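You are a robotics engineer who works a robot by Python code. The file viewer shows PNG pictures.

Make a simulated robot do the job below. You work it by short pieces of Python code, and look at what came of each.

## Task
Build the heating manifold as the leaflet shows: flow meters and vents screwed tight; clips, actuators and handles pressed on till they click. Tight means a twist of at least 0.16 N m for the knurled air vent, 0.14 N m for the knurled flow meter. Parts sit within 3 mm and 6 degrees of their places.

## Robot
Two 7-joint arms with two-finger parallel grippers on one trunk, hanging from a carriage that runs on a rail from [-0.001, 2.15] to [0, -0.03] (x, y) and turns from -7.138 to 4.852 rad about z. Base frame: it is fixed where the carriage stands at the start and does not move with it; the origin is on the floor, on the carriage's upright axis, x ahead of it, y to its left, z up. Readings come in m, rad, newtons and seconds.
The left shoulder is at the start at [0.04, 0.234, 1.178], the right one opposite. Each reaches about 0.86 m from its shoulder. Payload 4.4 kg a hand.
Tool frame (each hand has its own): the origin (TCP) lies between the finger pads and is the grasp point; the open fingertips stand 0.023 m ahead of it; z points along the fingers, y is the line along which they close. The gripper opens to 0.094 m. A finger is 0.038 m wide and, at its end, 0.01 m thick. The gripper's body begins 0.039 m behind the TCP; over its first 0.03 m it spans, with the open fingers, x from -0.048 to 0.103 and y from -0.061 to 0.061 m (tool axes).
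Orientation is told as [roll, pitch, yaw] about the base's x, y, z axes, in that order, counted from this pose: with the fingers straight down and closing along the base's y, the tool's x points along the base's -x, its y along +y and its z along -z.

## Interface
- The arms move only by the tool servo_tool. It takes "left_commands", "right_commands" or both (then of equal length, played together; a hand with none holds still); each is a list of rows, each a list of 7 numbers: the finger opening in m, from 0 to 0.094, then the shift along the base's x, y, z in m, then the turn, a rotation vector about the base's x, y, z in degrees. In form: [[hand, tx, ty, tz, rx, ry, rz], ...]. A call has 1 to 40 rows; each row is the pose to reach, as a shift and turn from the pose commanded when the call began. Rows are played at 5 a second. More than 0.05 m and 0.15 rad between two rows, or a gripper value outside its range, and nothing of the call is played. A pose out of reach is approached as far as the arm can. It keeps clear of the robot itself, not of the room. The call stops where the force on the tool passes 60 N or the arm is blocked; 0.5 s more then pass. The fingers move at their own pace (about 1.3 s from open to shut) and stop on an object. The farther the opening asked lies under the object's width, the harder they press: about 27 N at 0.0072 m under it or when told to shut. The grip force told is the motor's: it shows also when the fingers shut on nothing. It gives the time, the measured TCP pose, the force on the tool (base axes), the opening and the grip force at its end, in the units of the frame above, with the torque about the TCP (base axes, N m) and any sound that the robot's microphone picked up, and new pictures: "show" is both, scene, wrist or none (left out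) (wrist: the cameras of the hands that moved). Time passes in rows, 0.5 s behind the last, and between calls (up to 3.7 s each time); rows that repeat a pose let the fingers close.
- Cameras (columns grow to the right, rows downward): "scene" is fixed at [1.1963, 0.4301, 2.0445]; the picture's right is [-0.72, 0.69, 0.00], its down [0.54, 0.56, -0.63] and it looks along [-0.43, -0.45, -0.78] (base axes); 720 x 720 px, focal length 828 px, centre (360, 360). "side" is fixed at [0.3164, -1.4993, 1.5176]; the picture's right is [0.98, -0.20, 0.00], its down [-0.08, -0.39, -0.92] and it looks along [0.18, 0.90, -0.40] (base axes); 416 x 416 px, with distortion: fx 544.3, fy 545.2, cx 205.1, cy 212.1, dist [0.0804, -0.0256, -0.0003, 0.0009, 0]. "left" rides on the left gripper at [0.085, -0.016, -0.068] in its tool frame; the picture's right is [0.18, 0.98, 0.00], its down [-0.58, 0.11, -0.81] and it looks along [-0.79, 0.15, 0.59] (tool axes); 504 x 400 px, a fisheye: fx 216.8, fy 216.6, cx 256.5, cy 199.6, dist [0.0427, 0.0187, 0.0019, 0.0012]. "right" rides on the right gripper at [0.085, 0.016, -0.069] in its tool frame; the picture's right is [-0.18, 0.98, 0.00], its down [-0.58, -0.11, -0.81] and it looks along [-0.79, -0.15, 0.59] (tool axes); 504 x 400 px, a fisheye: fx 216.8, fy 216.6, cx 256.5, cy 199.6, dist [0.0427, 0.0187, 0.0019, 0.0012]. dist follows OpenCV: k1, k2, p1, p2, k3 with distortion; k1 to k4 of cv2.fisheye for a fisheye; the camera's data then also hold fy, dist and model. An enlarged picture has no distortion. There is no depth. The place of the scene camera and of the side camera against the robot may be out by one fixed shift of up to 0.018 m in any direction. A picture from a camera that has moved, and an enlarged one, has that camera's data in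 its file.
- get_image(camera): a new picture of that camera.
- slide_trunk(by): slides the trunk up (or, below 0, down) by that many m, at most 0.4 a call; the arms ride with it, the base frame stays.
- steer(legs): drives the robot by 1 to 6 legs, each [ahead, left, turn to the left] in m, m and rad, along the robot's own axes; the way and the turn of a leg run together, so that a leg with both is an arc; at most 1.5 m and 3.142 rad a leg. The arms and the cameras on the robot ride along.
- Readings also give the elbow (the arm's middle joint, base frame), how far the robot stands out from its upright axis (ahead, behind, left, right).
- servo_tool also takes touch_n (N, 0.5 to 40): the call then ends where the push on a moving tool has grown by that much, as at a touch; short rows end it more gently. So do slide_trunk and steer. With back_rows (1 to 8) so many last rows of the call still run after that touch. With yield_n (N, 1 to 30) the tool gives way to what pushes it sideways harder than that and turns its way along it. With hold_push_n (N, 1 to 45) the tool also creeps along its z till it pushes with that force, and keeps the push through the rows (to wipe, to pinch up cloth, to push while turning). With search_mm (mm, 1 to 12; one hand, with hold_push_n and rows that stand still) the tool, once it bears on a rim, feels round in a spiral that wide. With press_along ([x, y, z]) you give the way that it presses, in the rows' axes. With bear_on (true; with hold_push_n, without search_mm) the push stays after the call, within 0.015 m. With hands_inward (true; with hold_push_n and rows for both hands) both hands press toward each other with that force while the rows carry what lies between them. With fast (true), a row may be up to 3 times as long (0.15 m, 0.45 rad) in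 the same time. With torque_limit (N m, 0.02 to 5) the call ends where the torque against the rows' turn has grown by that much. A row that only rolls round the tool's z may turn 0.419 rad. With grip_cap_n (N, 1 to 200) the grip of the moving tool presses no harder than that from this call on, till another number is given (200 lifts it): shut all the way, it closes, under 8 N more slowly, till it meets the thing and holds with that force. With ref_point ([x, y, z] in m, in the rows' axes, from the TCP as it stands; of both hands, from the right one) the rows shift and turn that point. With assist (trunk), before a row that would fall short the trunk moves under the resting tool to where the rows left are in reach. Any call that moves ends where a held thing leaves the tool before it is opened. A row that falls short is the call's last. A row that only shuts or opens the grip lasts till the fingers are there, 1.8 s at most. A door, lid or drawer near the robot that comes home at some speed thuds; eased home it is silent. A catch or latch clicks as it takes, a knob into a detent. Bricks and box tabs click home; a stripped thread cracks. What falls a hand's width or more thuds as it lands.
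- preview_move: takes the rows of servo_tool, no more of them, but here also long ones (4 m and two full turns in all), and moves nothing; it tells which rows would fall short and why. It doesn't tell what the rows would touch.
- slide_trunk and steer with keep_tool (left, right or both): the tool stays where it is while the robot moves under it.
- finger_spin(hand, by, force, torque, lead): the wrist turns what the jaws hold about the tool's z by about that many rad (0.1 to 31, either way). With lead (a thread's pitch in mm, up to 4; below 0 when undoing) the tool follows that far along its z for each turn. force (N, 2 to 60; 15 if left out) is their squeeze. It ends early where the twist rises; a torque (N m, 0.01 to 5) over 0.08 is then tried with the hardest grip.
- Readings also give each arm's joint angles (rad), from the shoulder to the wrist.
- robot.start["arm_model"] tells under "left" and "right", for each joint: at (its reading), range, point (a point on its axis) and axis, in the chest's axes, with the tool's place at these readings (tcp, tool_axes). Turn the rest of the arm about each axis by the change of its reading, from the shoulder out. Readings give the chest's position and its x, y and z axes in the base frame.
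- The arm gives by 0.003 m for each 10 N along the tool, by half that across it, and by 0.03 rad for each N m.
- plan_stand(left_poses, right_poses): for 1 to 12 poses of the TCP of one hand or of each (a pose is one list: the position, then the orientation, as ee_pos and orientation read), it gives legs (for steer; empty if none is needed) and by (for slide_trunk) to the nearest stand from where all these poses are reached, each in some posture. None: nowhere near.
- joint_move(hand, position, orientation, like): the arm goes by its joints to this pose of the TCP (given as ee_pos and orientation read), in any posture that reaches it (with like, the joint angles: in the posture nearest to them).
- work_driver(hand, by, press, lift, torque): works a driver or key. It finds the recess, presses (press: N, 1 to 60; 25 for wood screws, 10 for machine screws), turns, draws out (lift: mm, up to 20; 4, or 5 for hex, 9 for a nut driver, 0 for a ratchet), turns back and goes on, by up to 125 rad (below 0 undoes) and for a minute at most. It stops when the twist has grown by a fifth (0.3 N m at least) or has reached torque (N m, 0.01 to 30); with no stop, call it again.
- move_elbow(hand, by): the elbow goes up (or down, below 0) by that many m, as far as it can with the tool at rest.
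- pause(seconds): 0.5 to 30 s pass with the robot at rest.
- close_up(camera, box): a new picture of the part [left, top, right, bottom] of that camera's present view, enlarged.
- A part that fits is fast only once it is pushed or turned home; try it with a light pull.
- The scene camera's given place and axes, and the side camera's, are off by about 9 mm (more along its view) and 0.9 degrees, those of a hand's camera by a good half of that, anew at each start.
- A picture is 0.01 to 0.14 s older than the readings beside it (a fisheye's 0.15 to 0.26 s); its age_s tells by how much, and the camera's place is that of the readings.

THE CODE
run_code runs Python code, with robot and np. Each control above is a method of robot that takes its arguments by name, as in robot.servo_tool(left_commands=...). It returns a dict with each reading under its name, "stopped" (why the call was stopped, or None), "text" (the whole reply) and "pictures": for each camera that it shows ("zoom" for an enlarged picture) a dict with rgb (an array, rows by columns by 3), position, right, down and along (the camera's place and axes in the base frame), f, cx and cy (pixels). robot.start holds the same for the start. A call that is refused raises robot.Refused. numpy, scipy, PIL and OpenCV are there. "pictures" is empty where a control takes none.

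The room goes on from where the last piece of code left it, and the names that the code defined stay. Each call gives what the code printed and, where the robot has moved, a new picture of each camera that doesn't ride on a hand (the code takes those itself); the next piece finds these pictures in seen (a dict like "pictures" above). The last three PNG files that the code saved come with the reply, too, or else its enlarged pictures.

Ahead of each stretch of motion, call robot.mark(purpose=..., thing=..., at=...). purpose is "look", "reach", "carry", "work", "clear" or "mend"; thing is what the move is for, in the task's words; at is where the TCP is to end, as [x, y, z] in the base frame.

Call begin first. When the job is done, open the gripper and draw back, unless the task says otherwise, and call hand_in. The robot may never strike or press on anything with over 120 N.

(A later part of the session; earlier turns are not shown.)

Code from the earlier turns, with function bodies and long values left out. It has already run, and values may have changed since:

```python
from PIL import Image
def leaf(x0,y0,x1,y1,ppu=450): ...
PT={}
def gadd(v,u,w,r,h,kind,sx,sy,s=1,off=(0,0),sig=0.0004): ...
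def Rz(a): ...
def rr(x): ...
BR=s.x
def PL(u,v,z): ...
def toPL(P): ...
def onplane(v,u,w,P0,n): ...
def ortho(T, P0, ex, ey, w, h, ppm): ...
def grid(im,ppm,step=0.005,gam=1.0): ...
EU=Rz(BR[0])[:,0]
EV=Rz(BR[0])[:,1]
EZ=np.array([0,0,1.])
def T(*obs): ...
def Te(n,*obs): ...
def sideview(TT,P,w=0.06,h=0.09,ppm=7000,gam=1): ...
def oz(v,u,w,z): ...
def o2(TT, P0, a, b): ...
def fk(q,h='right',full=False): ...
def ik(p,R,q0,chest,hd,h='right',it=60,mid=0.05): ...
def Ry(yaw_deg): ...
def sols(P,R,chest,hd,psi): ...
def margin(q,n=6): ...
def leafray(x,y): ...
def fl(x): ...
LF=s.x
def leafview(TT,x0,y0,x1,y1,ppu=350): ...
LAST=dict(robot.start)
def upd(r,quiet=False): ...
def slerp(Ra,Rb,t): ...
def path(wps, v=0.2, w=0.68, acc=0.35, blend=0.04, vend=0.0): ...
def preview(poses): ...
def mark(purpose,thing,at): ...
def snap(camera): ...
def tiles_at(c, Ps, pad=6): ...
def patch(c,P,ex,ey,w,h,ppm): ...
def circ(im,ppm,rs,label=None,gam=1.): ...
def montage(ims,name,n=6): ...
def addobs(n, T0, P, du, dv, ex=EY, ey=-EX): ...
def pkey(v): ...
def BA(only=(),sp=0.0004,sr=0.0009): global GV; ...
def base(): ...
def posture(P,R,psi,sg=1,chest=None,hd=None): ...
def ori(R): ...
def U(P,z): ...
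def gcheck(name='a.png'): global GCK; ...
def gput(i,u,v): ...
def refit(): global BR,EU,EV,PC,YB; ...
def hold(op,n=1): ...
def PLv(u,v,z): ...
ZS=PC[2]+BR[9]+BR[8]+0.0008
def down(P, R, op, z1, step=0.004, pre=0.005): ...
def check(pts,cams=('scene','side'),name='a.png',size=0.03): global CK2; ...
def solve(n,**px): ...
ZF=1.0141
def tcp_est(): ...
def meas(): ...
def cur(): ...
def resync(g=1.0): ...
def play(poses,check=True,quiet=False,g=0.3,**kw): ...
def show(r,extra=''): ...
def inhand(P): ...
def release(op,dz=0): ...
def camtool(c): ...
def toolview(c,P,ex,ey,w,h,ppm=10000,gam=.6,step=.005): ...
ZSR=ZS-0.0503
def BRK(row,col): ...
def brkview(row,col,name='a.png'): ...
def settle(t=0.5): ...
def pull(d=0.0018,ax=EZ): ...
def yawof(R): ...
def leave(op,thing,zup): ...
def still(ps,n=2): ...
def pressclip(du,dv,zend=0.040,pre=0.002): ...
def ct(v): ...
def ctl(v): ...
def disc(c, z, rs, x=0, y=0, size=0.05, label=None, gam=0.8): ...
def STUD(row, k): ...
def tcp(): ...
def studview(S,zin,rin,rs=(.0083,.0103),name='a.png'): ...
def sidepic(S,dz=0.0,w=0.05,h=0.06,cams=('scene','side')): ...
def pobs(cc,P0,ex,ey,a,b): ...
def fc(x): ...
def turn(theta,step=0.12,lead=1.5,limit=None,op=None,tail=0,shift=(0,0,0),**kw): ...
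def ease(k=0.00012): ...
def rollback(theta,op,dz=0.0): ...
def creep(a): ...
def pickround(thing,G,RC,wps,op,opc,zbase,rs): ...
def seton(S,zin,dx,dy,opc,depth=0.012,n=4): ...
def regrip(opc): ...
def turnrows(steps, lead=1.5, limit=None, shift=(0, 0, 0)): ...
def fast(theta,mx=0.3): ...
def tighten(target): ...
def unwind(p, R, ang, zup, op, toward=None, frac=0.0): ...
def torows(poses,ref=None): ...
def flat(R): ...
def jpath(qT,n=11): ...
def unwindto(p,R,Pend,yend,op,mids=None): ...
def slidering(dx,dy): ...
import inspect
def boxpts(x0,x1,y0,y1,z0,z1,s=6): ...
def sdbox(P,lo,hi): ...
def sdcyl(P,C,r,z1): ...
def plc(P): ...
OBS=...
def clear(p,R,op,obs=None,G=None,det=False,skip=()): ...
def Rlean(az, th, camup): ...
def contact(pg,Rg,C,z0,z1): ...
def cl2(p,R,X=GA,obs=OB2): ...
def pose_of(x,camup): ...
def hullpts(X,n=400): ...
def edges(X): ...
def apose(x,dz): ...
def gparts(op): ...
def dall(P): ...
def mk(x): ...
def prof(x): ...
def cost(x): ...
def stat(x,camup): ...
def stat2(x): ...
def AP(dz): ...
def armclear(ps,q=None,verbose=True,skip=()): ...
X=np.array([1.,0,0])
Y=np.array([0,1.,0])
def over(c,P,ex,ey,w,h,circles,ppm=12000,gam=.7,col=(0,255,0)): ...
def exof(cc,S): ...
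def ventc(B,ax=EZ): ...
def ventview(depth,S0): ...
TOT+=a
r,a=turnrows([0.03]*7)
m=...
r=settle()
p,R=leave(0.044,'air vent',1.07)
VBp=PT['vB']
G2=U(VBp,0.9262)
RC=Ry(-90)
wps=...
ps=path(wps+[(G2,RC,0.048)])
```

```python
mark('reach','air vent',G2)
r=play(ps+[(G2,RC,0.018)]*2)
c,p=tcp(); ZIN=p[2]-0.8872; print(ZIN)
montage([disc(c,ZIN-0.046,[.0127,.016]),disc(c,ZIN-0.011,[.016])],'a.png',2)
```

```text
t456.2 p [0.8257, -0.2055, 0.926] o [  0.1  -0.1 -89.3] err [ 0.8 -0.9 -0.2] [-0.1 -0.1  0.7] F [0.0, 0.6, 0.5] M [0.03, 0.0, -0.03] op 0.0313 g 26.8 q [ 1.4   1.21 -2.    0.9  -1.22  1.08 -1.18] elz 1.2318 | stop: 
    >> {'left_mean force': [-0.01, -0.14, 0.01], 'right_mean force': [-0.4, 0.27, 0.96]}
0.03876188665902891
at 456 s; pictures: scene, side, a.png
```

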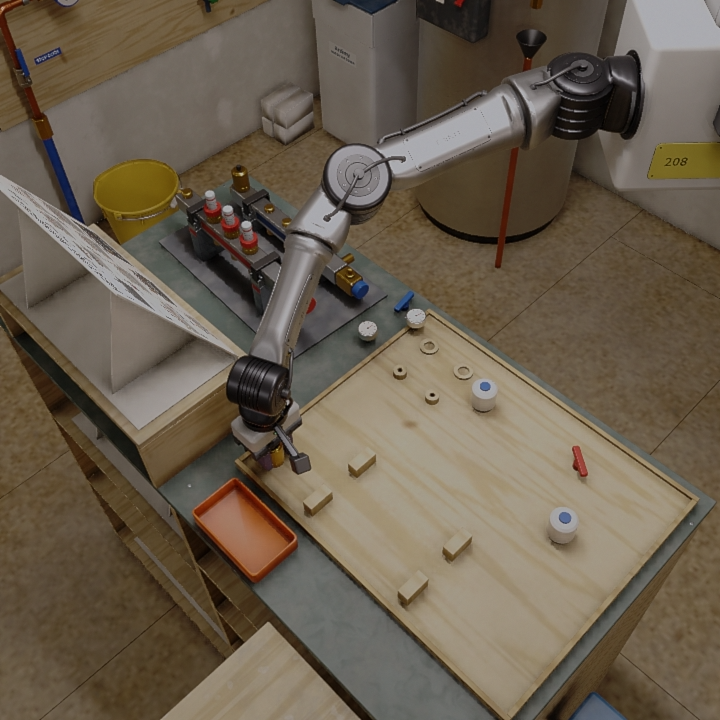

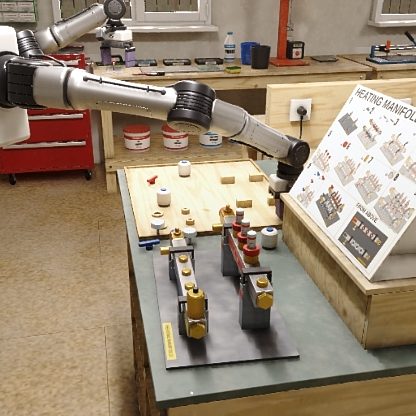

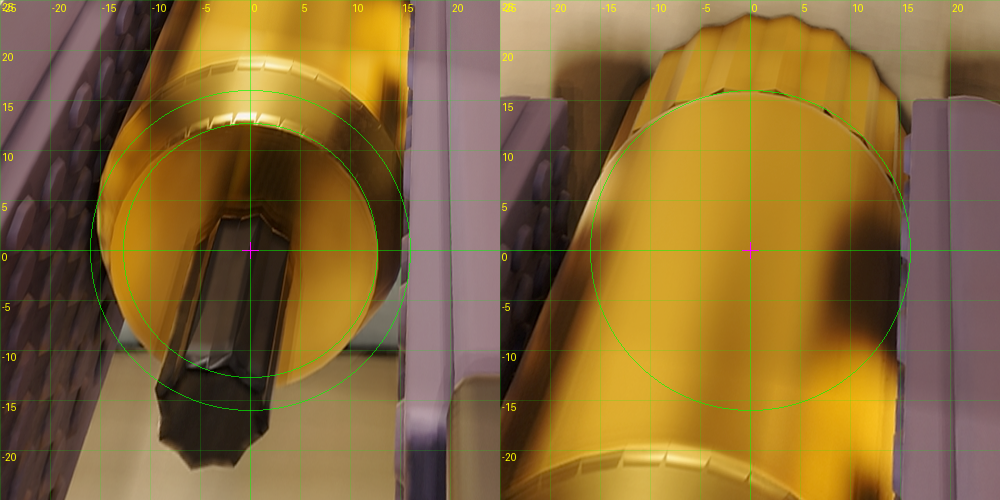

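```python
p,R=cur(); S0=U(STUD(1,0),ZF); S=S0+EV*0.0007; RS=Ry(-48); H=S+EZ*(ZIN+0.014)
wps=[(U(p,1.02),R,0.018,.05),([0.66,-0.30,1.125],Ry(-80),0.018,.08),(U(S+EV*0.02,1.132),RS,0.018,.04),(U(H,H[2]+0.02),RS,0.018,.015),(H,RS,0.018)]
ps=still(path(wps)); print(len(ps)); armclear(ps)
print([round(min(f(np.array([p_-EZ*ZIN]))[0] for f in OBS.values())*1000-16) for p_,R_,_ in ps]); print(preview(ps))
```

```text
24
33 fin-table a50 q7 -1.2 ez 1.24 e0 | 47 dar-lid a51 q7 -1.1 ez 1.25 e0 | 51 dar-lid a53 q7 -1.1 ez 1.26 e0 | 53 wri-leaf a52 q7 -1.1 ez 1.27 e0 | 41 dar-leaf a59 q7 -1.0 ez 1.27 e0 | 46 bod-leaf a95 q7 -1.0 ez 1.26 e0 | 61 fin-leaf a130 q7 -1.0 ez 1.26 e0 | 90 fin-flow a164 q7 -1.0 ez 1.25 e0 | 86 fin-spin a185 q7 -1.1 ez 1.24 e0 | 82 fin-spin a183 q7 -1.3 ez 1.23 e0 | 83 fin-spin a178 q7 -1.4 ez 1.22 e0 | 57 fin-fm a173 q7 -1.6 ez 1.22 e0 | 40 fin-fm a171 q7 -1.8 ez 1.22 e0 | 40 fin-fm a173 q7 -1.9 ez 1.22 e0 | 40 fin-fm a175 q7 -2.1 ez 1.23 e0 | 41 fin-fm a177 q7 -2.3 ez 1.23 e0 | 42 fin-fm a179 q7 -2.5 ez 1.24 e0 | 45 fin-fm a182 q7 -2.7 ez 1.25 e0 | 47 fin-fm a169 q7 -2.8 ez 1.24 e0 | 50 fin-fm a151 q7 -2.8 ez 1.24 e0 | 38 fin-fpil a138 q7 -2.8 ez 1.23 e0 | 33 fin-fpil a133 q7 -2.8 ez 1.23 e0 | 33 fin-fpil a133 q7 -2.8 ez 1.23 e0 | 33 fin-fpil a133 q7 -2.8 ez 1.23 e0
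[1, 22, 57, 70, 53, 43, 56, 79, 67, 59, 57, 58, 24, 10, 10, 16, 11, 35, 48, 29, 14, 8, 8, 8]
every row is in reach
at 456 s; pictures: scene, side
```

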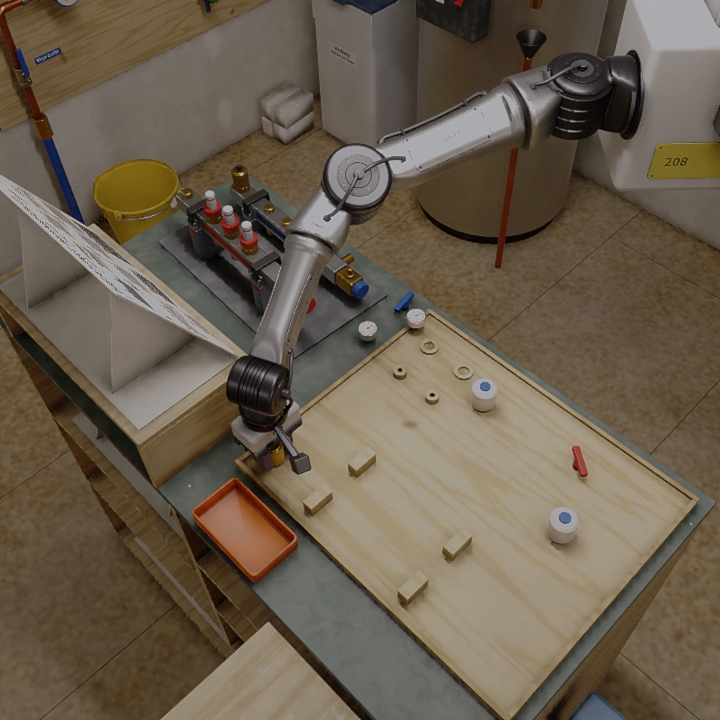

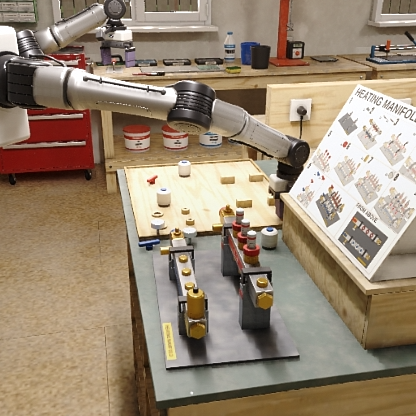

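```python
mark('carry','air vent',S+EZ*(ZIN-0.007))
r=play(ps); studview(S,ZIN-0.011,[.016])
```

```text
t461.1 p [0.5992, -0.7033, 1.0654] o [  0.   0. -48.] err [ 1.  -0.1 -1.5] [ 0.  0. -0.] F [0.5, -0.7, -0.9] M [0.01, 0.07, 0.0] op 0.0311 g 26.9 q [ 1.72  2.07 -1.67  0.74 -1.64  1.53 -2.84] elz 1.2407 | stop: 
    >> {'left_mean force': [0.29, 0.68, 0.09], 'right_mean force': [0.01, 0.25, -1.04]}
tcp [  60.2 -154.9 1066.2] target [  60.  -154.7 1014.1] dz 52.1
scene right is (u,v) -0.91 0.42
side right is (u,v) 0.96 -0.27
at 461 s; pictures: scene, side, a.png
```

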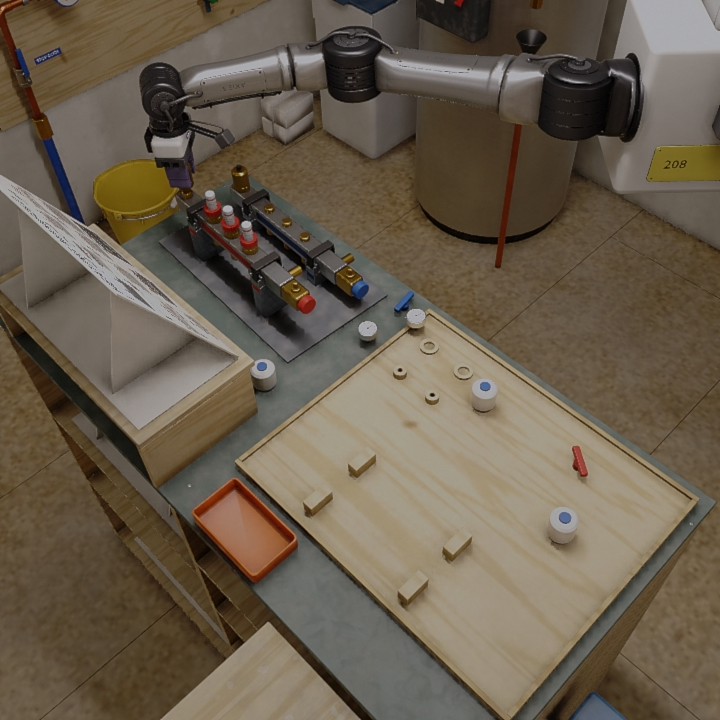

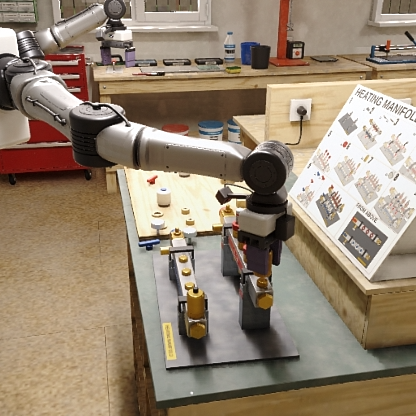

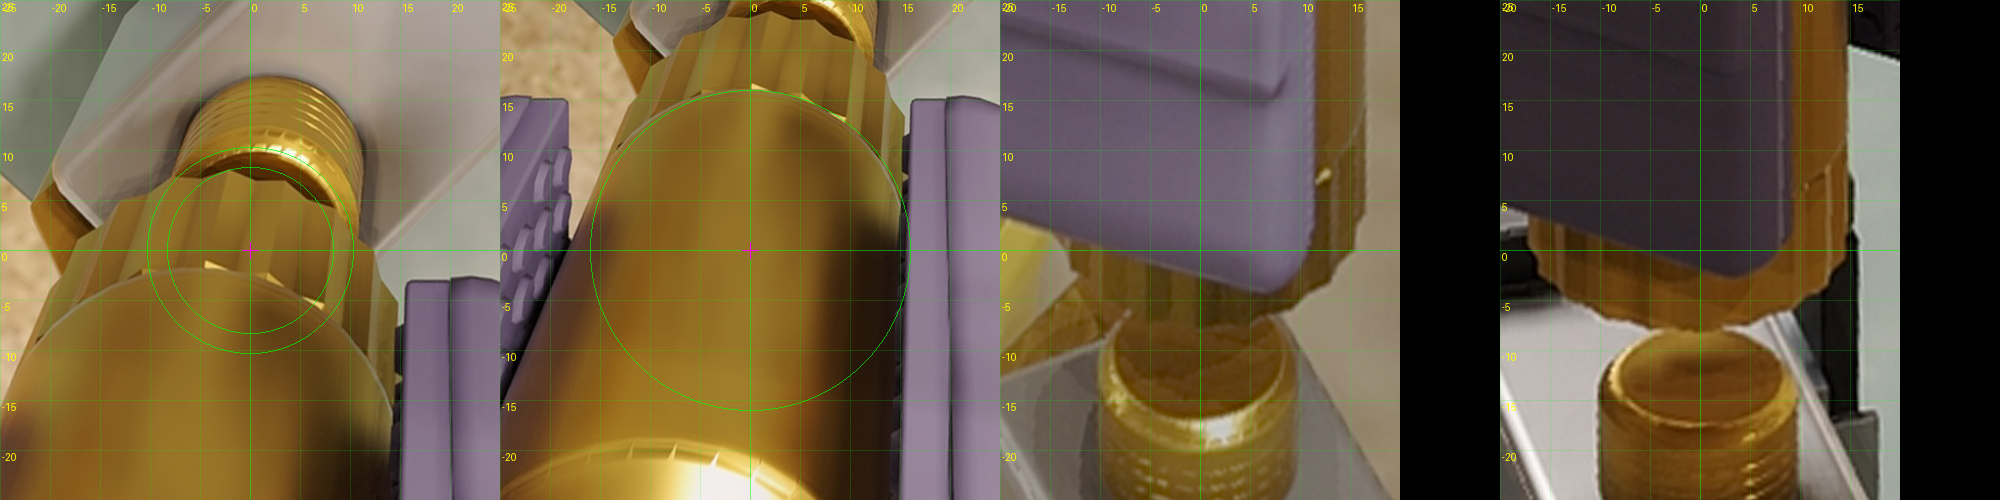

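```python
d=seton(S,ZIN,0.3,1.0,0.018,n=6); ventview(0.0068,S0)
```

```text
t463.1 p [0.6, -0.7045, 1.0447] o [  0.   0. -48.] err [ 0.9 -2.2  0. ] [ 0.  0. -0.] F [-0.9, 0.7, 1.1] M [0.0, -0.05, -0.02] op 0.0311 g 27.3 q [ 1.76  2.07 -1.74  0.72 -1.63  1.5  -2.84] elz 1.233 | stop: stopped in row 7 (right hand): the force on the tool changed by as much as was asked; the commanded pose now l
bottom below stud top 8.2 [5.76, -0.175]
at 463 s; pictures: scene, side, a.png
```

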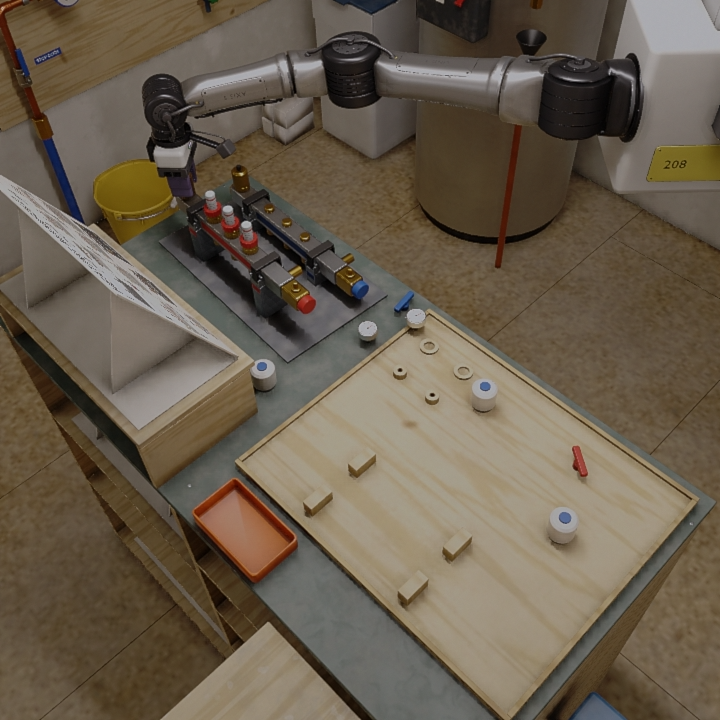

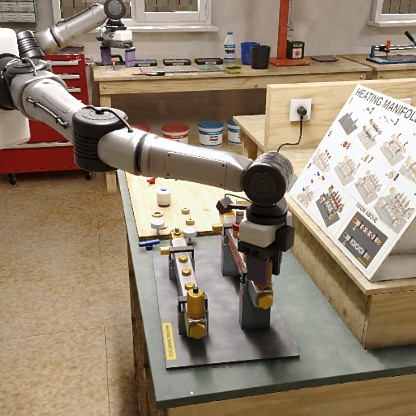

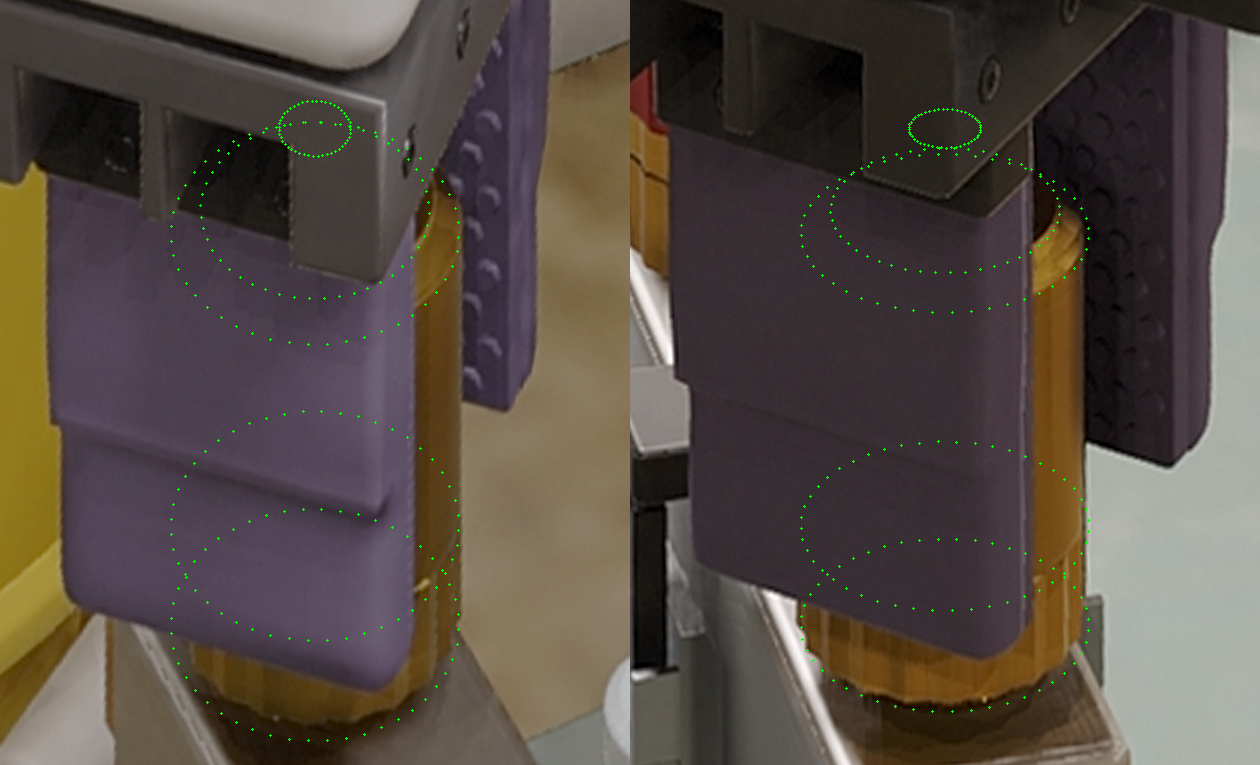

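```python
p,R=cur(); cl=[clear(U(p,1.040),Ry(y),0.042) for y in range(0,360,15)]; print(min(cl), min(clear(U(p,1.040),Ry(y),0.042,skip=('fpil','flow')) for y in range(0,360,15)))
assert min(cl)[0]>4
mark('work','air vent',p-EZ*0.0045)
r,a=turnrows(fast(5.7,0.27),limit=0.15,shift=(0,0,-0.0004)); TOT=a; print(LAST["right joints allow a turn about the tool's z of"])
if not r['stopped']:
    r=rollback(5.8,0.042,0.0007); regrip(0.018)
    r,a=turnrows(fast(5.8,0.27),limit=0.15); TOT+=a; print(TOT,LAST["right joints allow a turn about the tool's z of"])
ventview(0.0068,S0)
```

```text
(np.float64(6.0), 'fing', 'fpil') (np.float64(25.4), 'body', 'fm')
t468.1 p [0.5997, -0.7044, 1.0442] o [  0.    0.  -14.3] turned 5.70 rad, err [ 0.6 -2.1  1.3] F [1.7, -0.9, 1.4] M [-0.04, 0.03, 0.03] op 0.0311 g 26.6 q [ 1.87  2.08 -1.71  0.72 -1.76  1.55  2.84] elz 1.2196 | stop: 
[0.175, -5.76]
t473.2 p [0.5979, -0.7043, 1.0446] o [  0.1  -0.1 -41.9] err [-1.2 -2.   1. ] F [-0.1, -0.2, -0.2] M [0.0, 0.0, -0.02] op 0.042 g 0.1 q [ 1.76  2.07 -1.77  0.72 -1.6   1.48 -2.95] elz 1.2365 | stop: 
regrip op 0.0311 g 26.8 F [0.1, -0.7, 0.4]
t478.9 p [0.5994, -0.7029, 1.0433] o [  0.1  -0.1 -14.4] turned 5.80 rad, err [ 0.3 -0.6  1. ] F [-0.3, -0.5, 0.5] M [0.0, 0.01, 0.05] op 0.0311 g 26.7 q [ 1.86  2.07 -1.73  0.72 -1.74  1.53  2.85] elz 1.2238 | stop: 
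11.5 [0.175, -5.76]
at 479 s; pictures: scene, side, a.png
```

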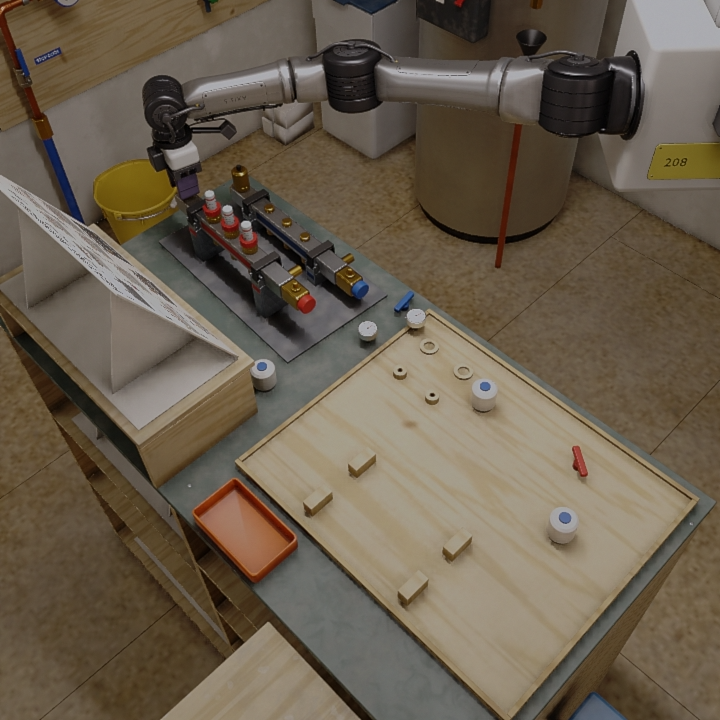

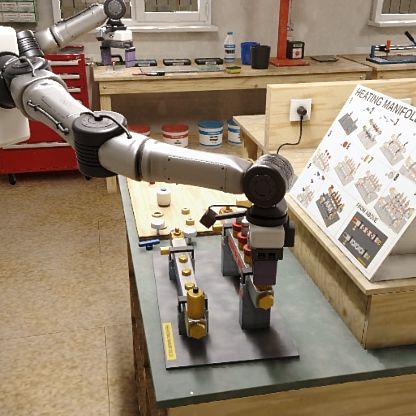

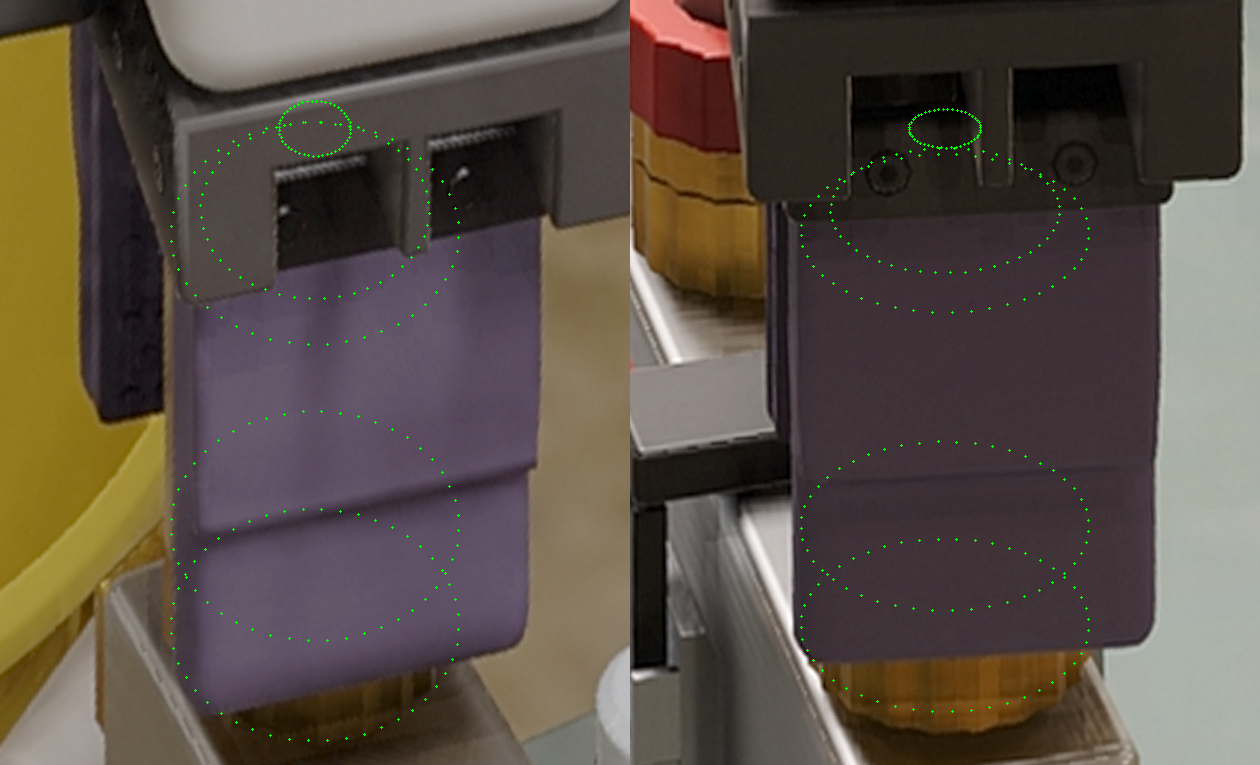

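```python
r=rollback(5.8,0.042,0.001); regrip(0.018)
r,a=turnrows(fast(5.8,0.27),limit=0.15); TOT+=a; print(TOT)
if not r['stopped']:
    r=rollback(5.7,0.042,0.0005); regrip(0.018)
    r,a=turnrows([0.12,0.2,0.2,0.2,0.12]+[0.08]*25,limit=0.15); TOT+=a; print(TOT)
ventview(0.011,S0)
```

```text
t483.6 p [0.5983, -0.7022, 1.0437] o [  0.2   0.  -42.1] err [-0.8  0.1  0.4] F [0.1, -0.5, 0.4] M [0.0, 0.0, 0.02] op 0.042 g 0.0 q [ 1.77  2.07 -1.78  0.72 -1.61  1.48 -2.95] elz 1.2362 | stop: 
regrip op 0.0316 g 26.7 F [0.9, -0.5, -0.5]
t489.3 p [0.5985, -0.7034, 1.0425] o [ -0.1   0.  -14.7] turned 5.80 rad, err [-0.6 -1.1  0.6] F [0.8, 0.6, -0.3] M [0.01, -0.03, -0.01] op 0.0314 g 26.9 q [ 1.84  2.07 -1.72  0.72 -1.72  1.53  2.85] elz 1.2221 | stop: 
17.3
t493.8 p [0.5989, -0.7032, 1.0431] o [  0.   -0.1 -47.8] err [-0.2 -0.9  0.7] F [-0.2, -1.1, -0.7] M [0.02, -0.01, 0.02] op 0.0423 g 0.1 q [ 1.78  2.07 -1.77  0.72 -1.62  1.49 -2.85] elz 1.2327 | stop: 
regrip op 0.0311 g 26.7 F [-0.1, 0.3, -0.1]
t497.4 p [0.5988, -0.7029, 1.0426] o [   0.1   -0.2 -121.4] turned 1.28 rad, err [-0.1 -0.3  0.3] F [-0.3, -0.5, -0.4] M [0.0, -0.01, -0.21] op 0.0311 g 26.9 q [ 1.8   2.07 -1.76  0.72 -1.65  1.49 -1.57] elz 1.2319 | stop: stopped in row 12 (right hand): the torque grew by the amount asked; the commanded pose is now the measured on
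18.58499800000367
at 497 s; pictures: scene, side, a.png
```

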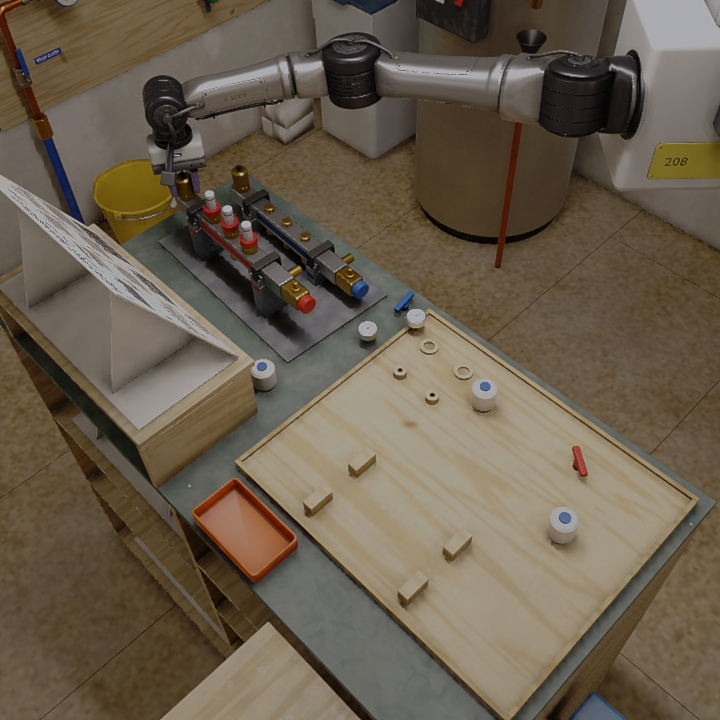

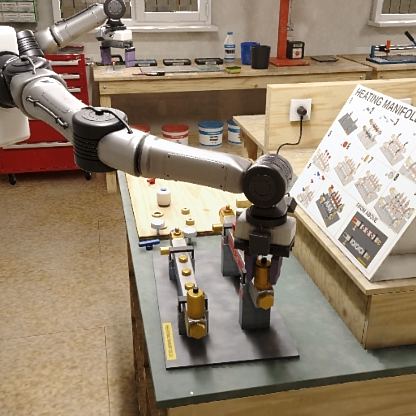

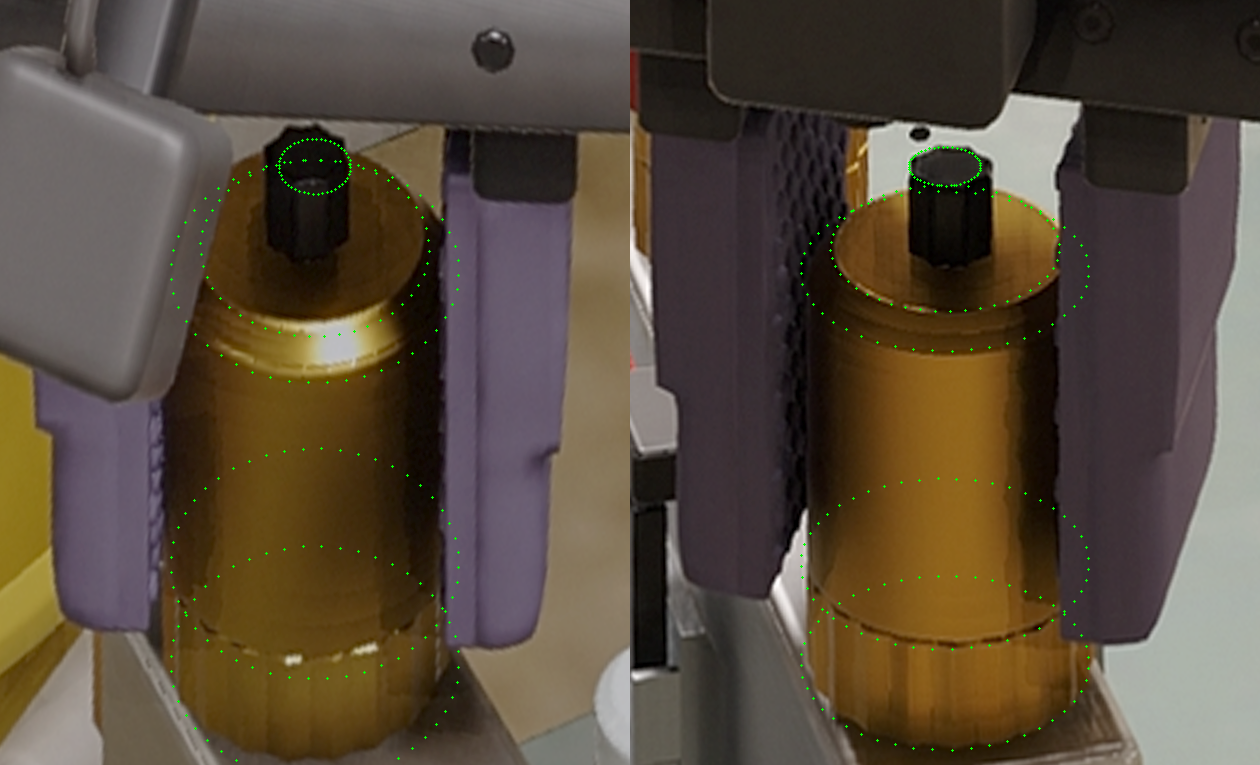

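```python
r,a=turnrows([0.028]*7); m=r['right_wrist_torque'][2]
if m<0.22 and not r.get('heard'): m=tighten(0.23)
r=settle(); print(m,r['right_wrist_torque'],r.get('heard'))
assert r['right_wrist_torque'][2]>0.2
p,R=leave(0.044,'air vent',1.12)
OBS['v1']=lambda P:np.minimum(sdcyl(P,STUD(1,0),.016,1.049),sdcyl(P,STUD(1,0),.006,1.058))
sc=snap('scene'); ims=[]
for n in('gA','gB'):
    im,_=patch(sc,PT[n],X,Y,0.05,0.05,14000); ims.append(circ(im,14000,[.018],n,gam=1.3))
montage(ims,'a.png',2)
import os; print([f for f in os.listdir('.') if f.endswith('png')]); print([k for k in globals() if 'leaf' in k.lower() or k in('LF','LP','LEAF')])
```

```text
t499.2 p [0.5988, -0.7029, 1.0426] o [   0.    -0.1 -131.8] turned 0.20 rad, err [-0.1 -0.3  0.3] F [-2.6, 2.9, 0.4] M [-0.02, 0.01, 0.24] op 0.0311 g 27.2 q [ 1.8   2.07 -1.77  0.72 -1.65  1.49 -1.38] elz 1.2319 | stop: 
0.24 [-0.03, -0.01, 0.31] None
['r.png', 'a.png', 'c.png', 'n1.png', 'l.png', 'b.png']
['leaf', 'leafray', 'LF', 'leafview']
at 500 s; pictures: scene, side, a.png
```

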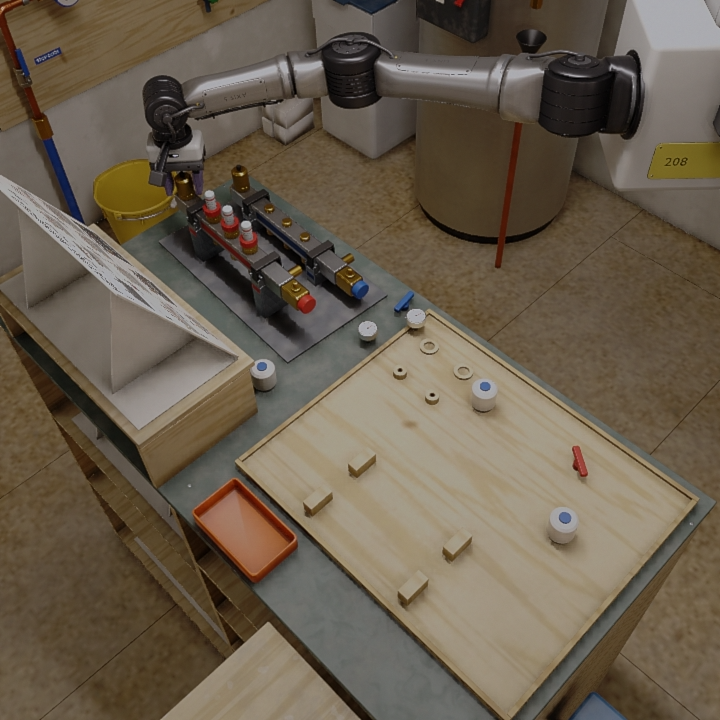

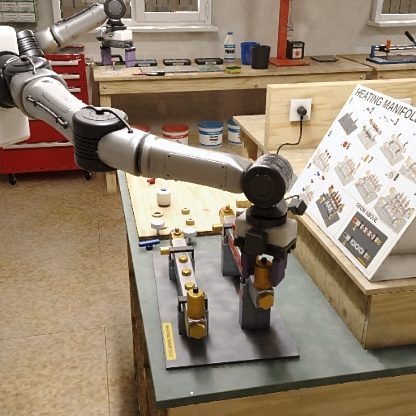

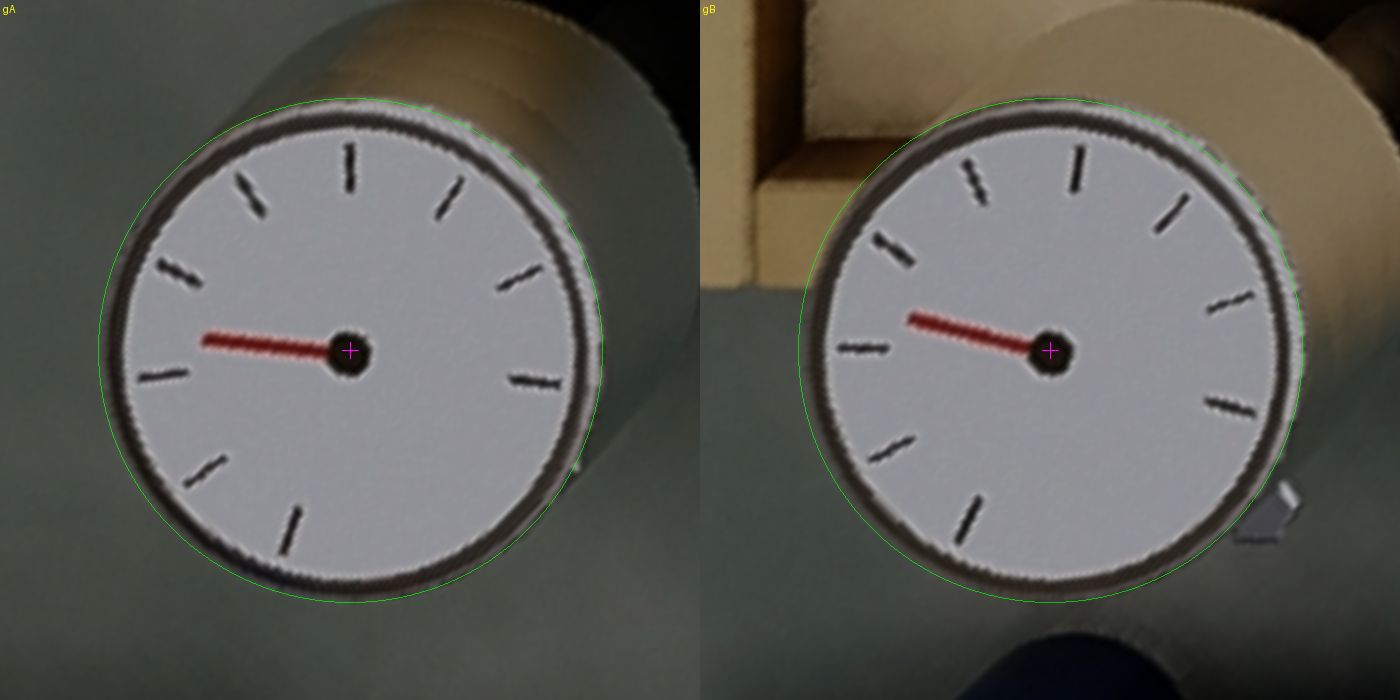

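```python
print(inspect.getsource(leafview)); print(type(leaf),type(LF), LF if not isinstance(LF,(list,dict)) else len(LF))
ims=[]
for b in([300,180,370,250],[335,200,405,270],[295,140,365,210],[340,160,410,230]):
    z=robot.close_up(camera='side',box=b)['pictures']['zoom']['rgb']; ims.append(np.array(Image.fromarray(z).resize((750,750),Image.LANCZOS)))
montage(ims,'a.png',2)
```

```text
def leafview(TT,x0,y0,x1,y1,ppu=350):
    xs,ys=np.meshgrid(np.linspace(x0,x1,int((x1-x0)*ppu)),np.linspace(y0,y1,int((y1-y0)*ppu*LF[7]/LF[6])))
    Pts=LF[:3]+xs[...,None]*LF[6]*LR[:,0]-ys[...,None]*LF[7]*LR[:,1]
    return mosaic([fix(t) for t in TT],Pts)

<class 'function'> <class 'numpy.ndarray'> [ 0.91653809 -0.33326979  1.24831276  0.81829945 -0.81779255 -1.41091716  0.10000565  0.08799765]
at 500 s; pictures: a.png
```

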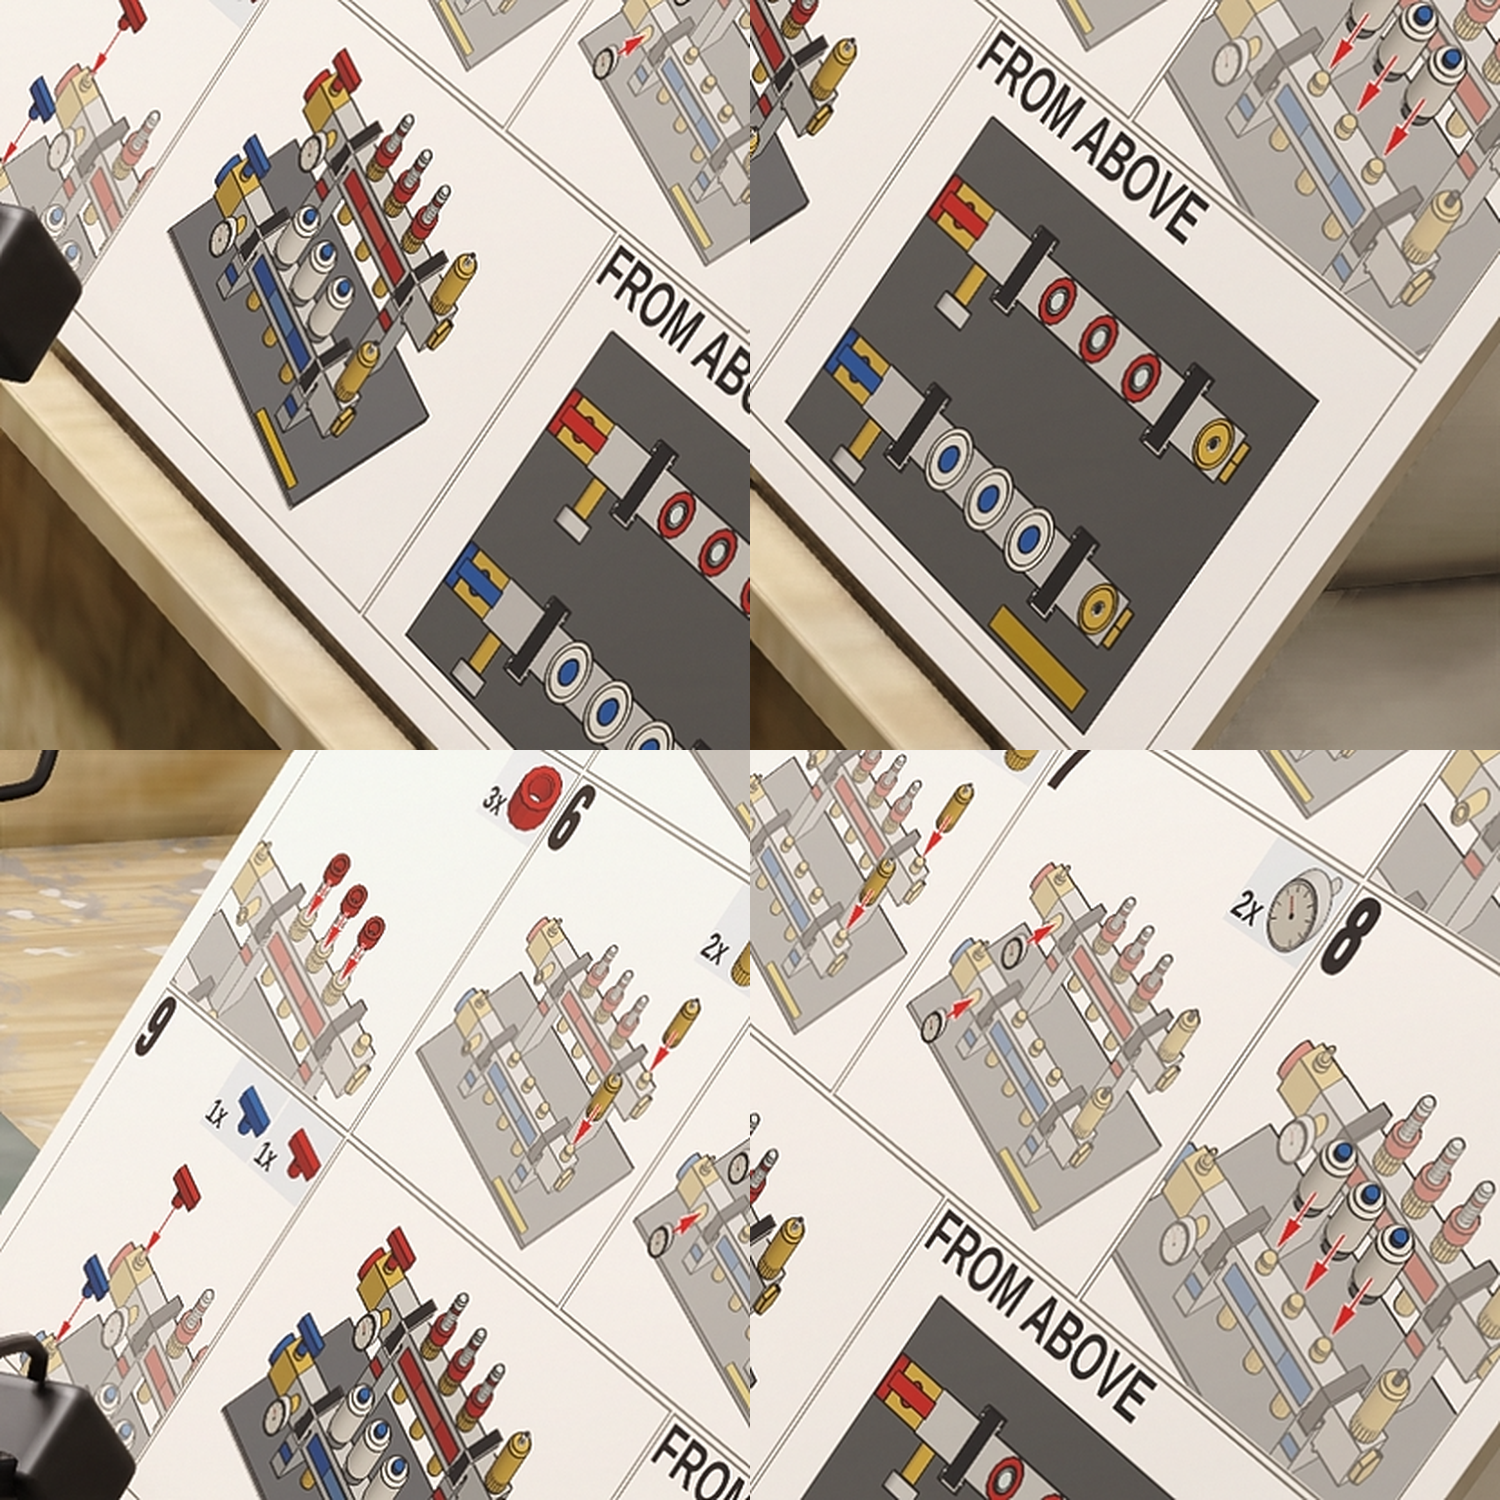

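```python
sc=snap('scene'); sd=snap('side')
SK={0:PL(BR[1]-0.043,BR[3]+0.1376,ZSR+0.017),1:PL(BR[2]-0.043,BR[3]+0.1376,ZS+0.017)}
ims=[]
for k in(0,1):
    cs=[(SK[k],.009,EU),(SK[k],.0045,EU),(SK[k]+EU*.026,.009,EU)]
    ims.append(over(sd,SK[k]+EU*.012,EU,EZ,.06,.05,cs,ppm=14000,gam=.9)); ims.append(over(sc,SK[k]+EU*.012,EU,EV,.06,.05,cs,ppm=14000,gam=.7))
montage(ims,'a.png',2); print(SK)
```

```text
{0: array([ 0.45082916, -0.41271147,  0.93583399]), 1: array([ 0.57082697, -0.41933551,  0.98613399])}
at 500 s; pictures: a.png
```

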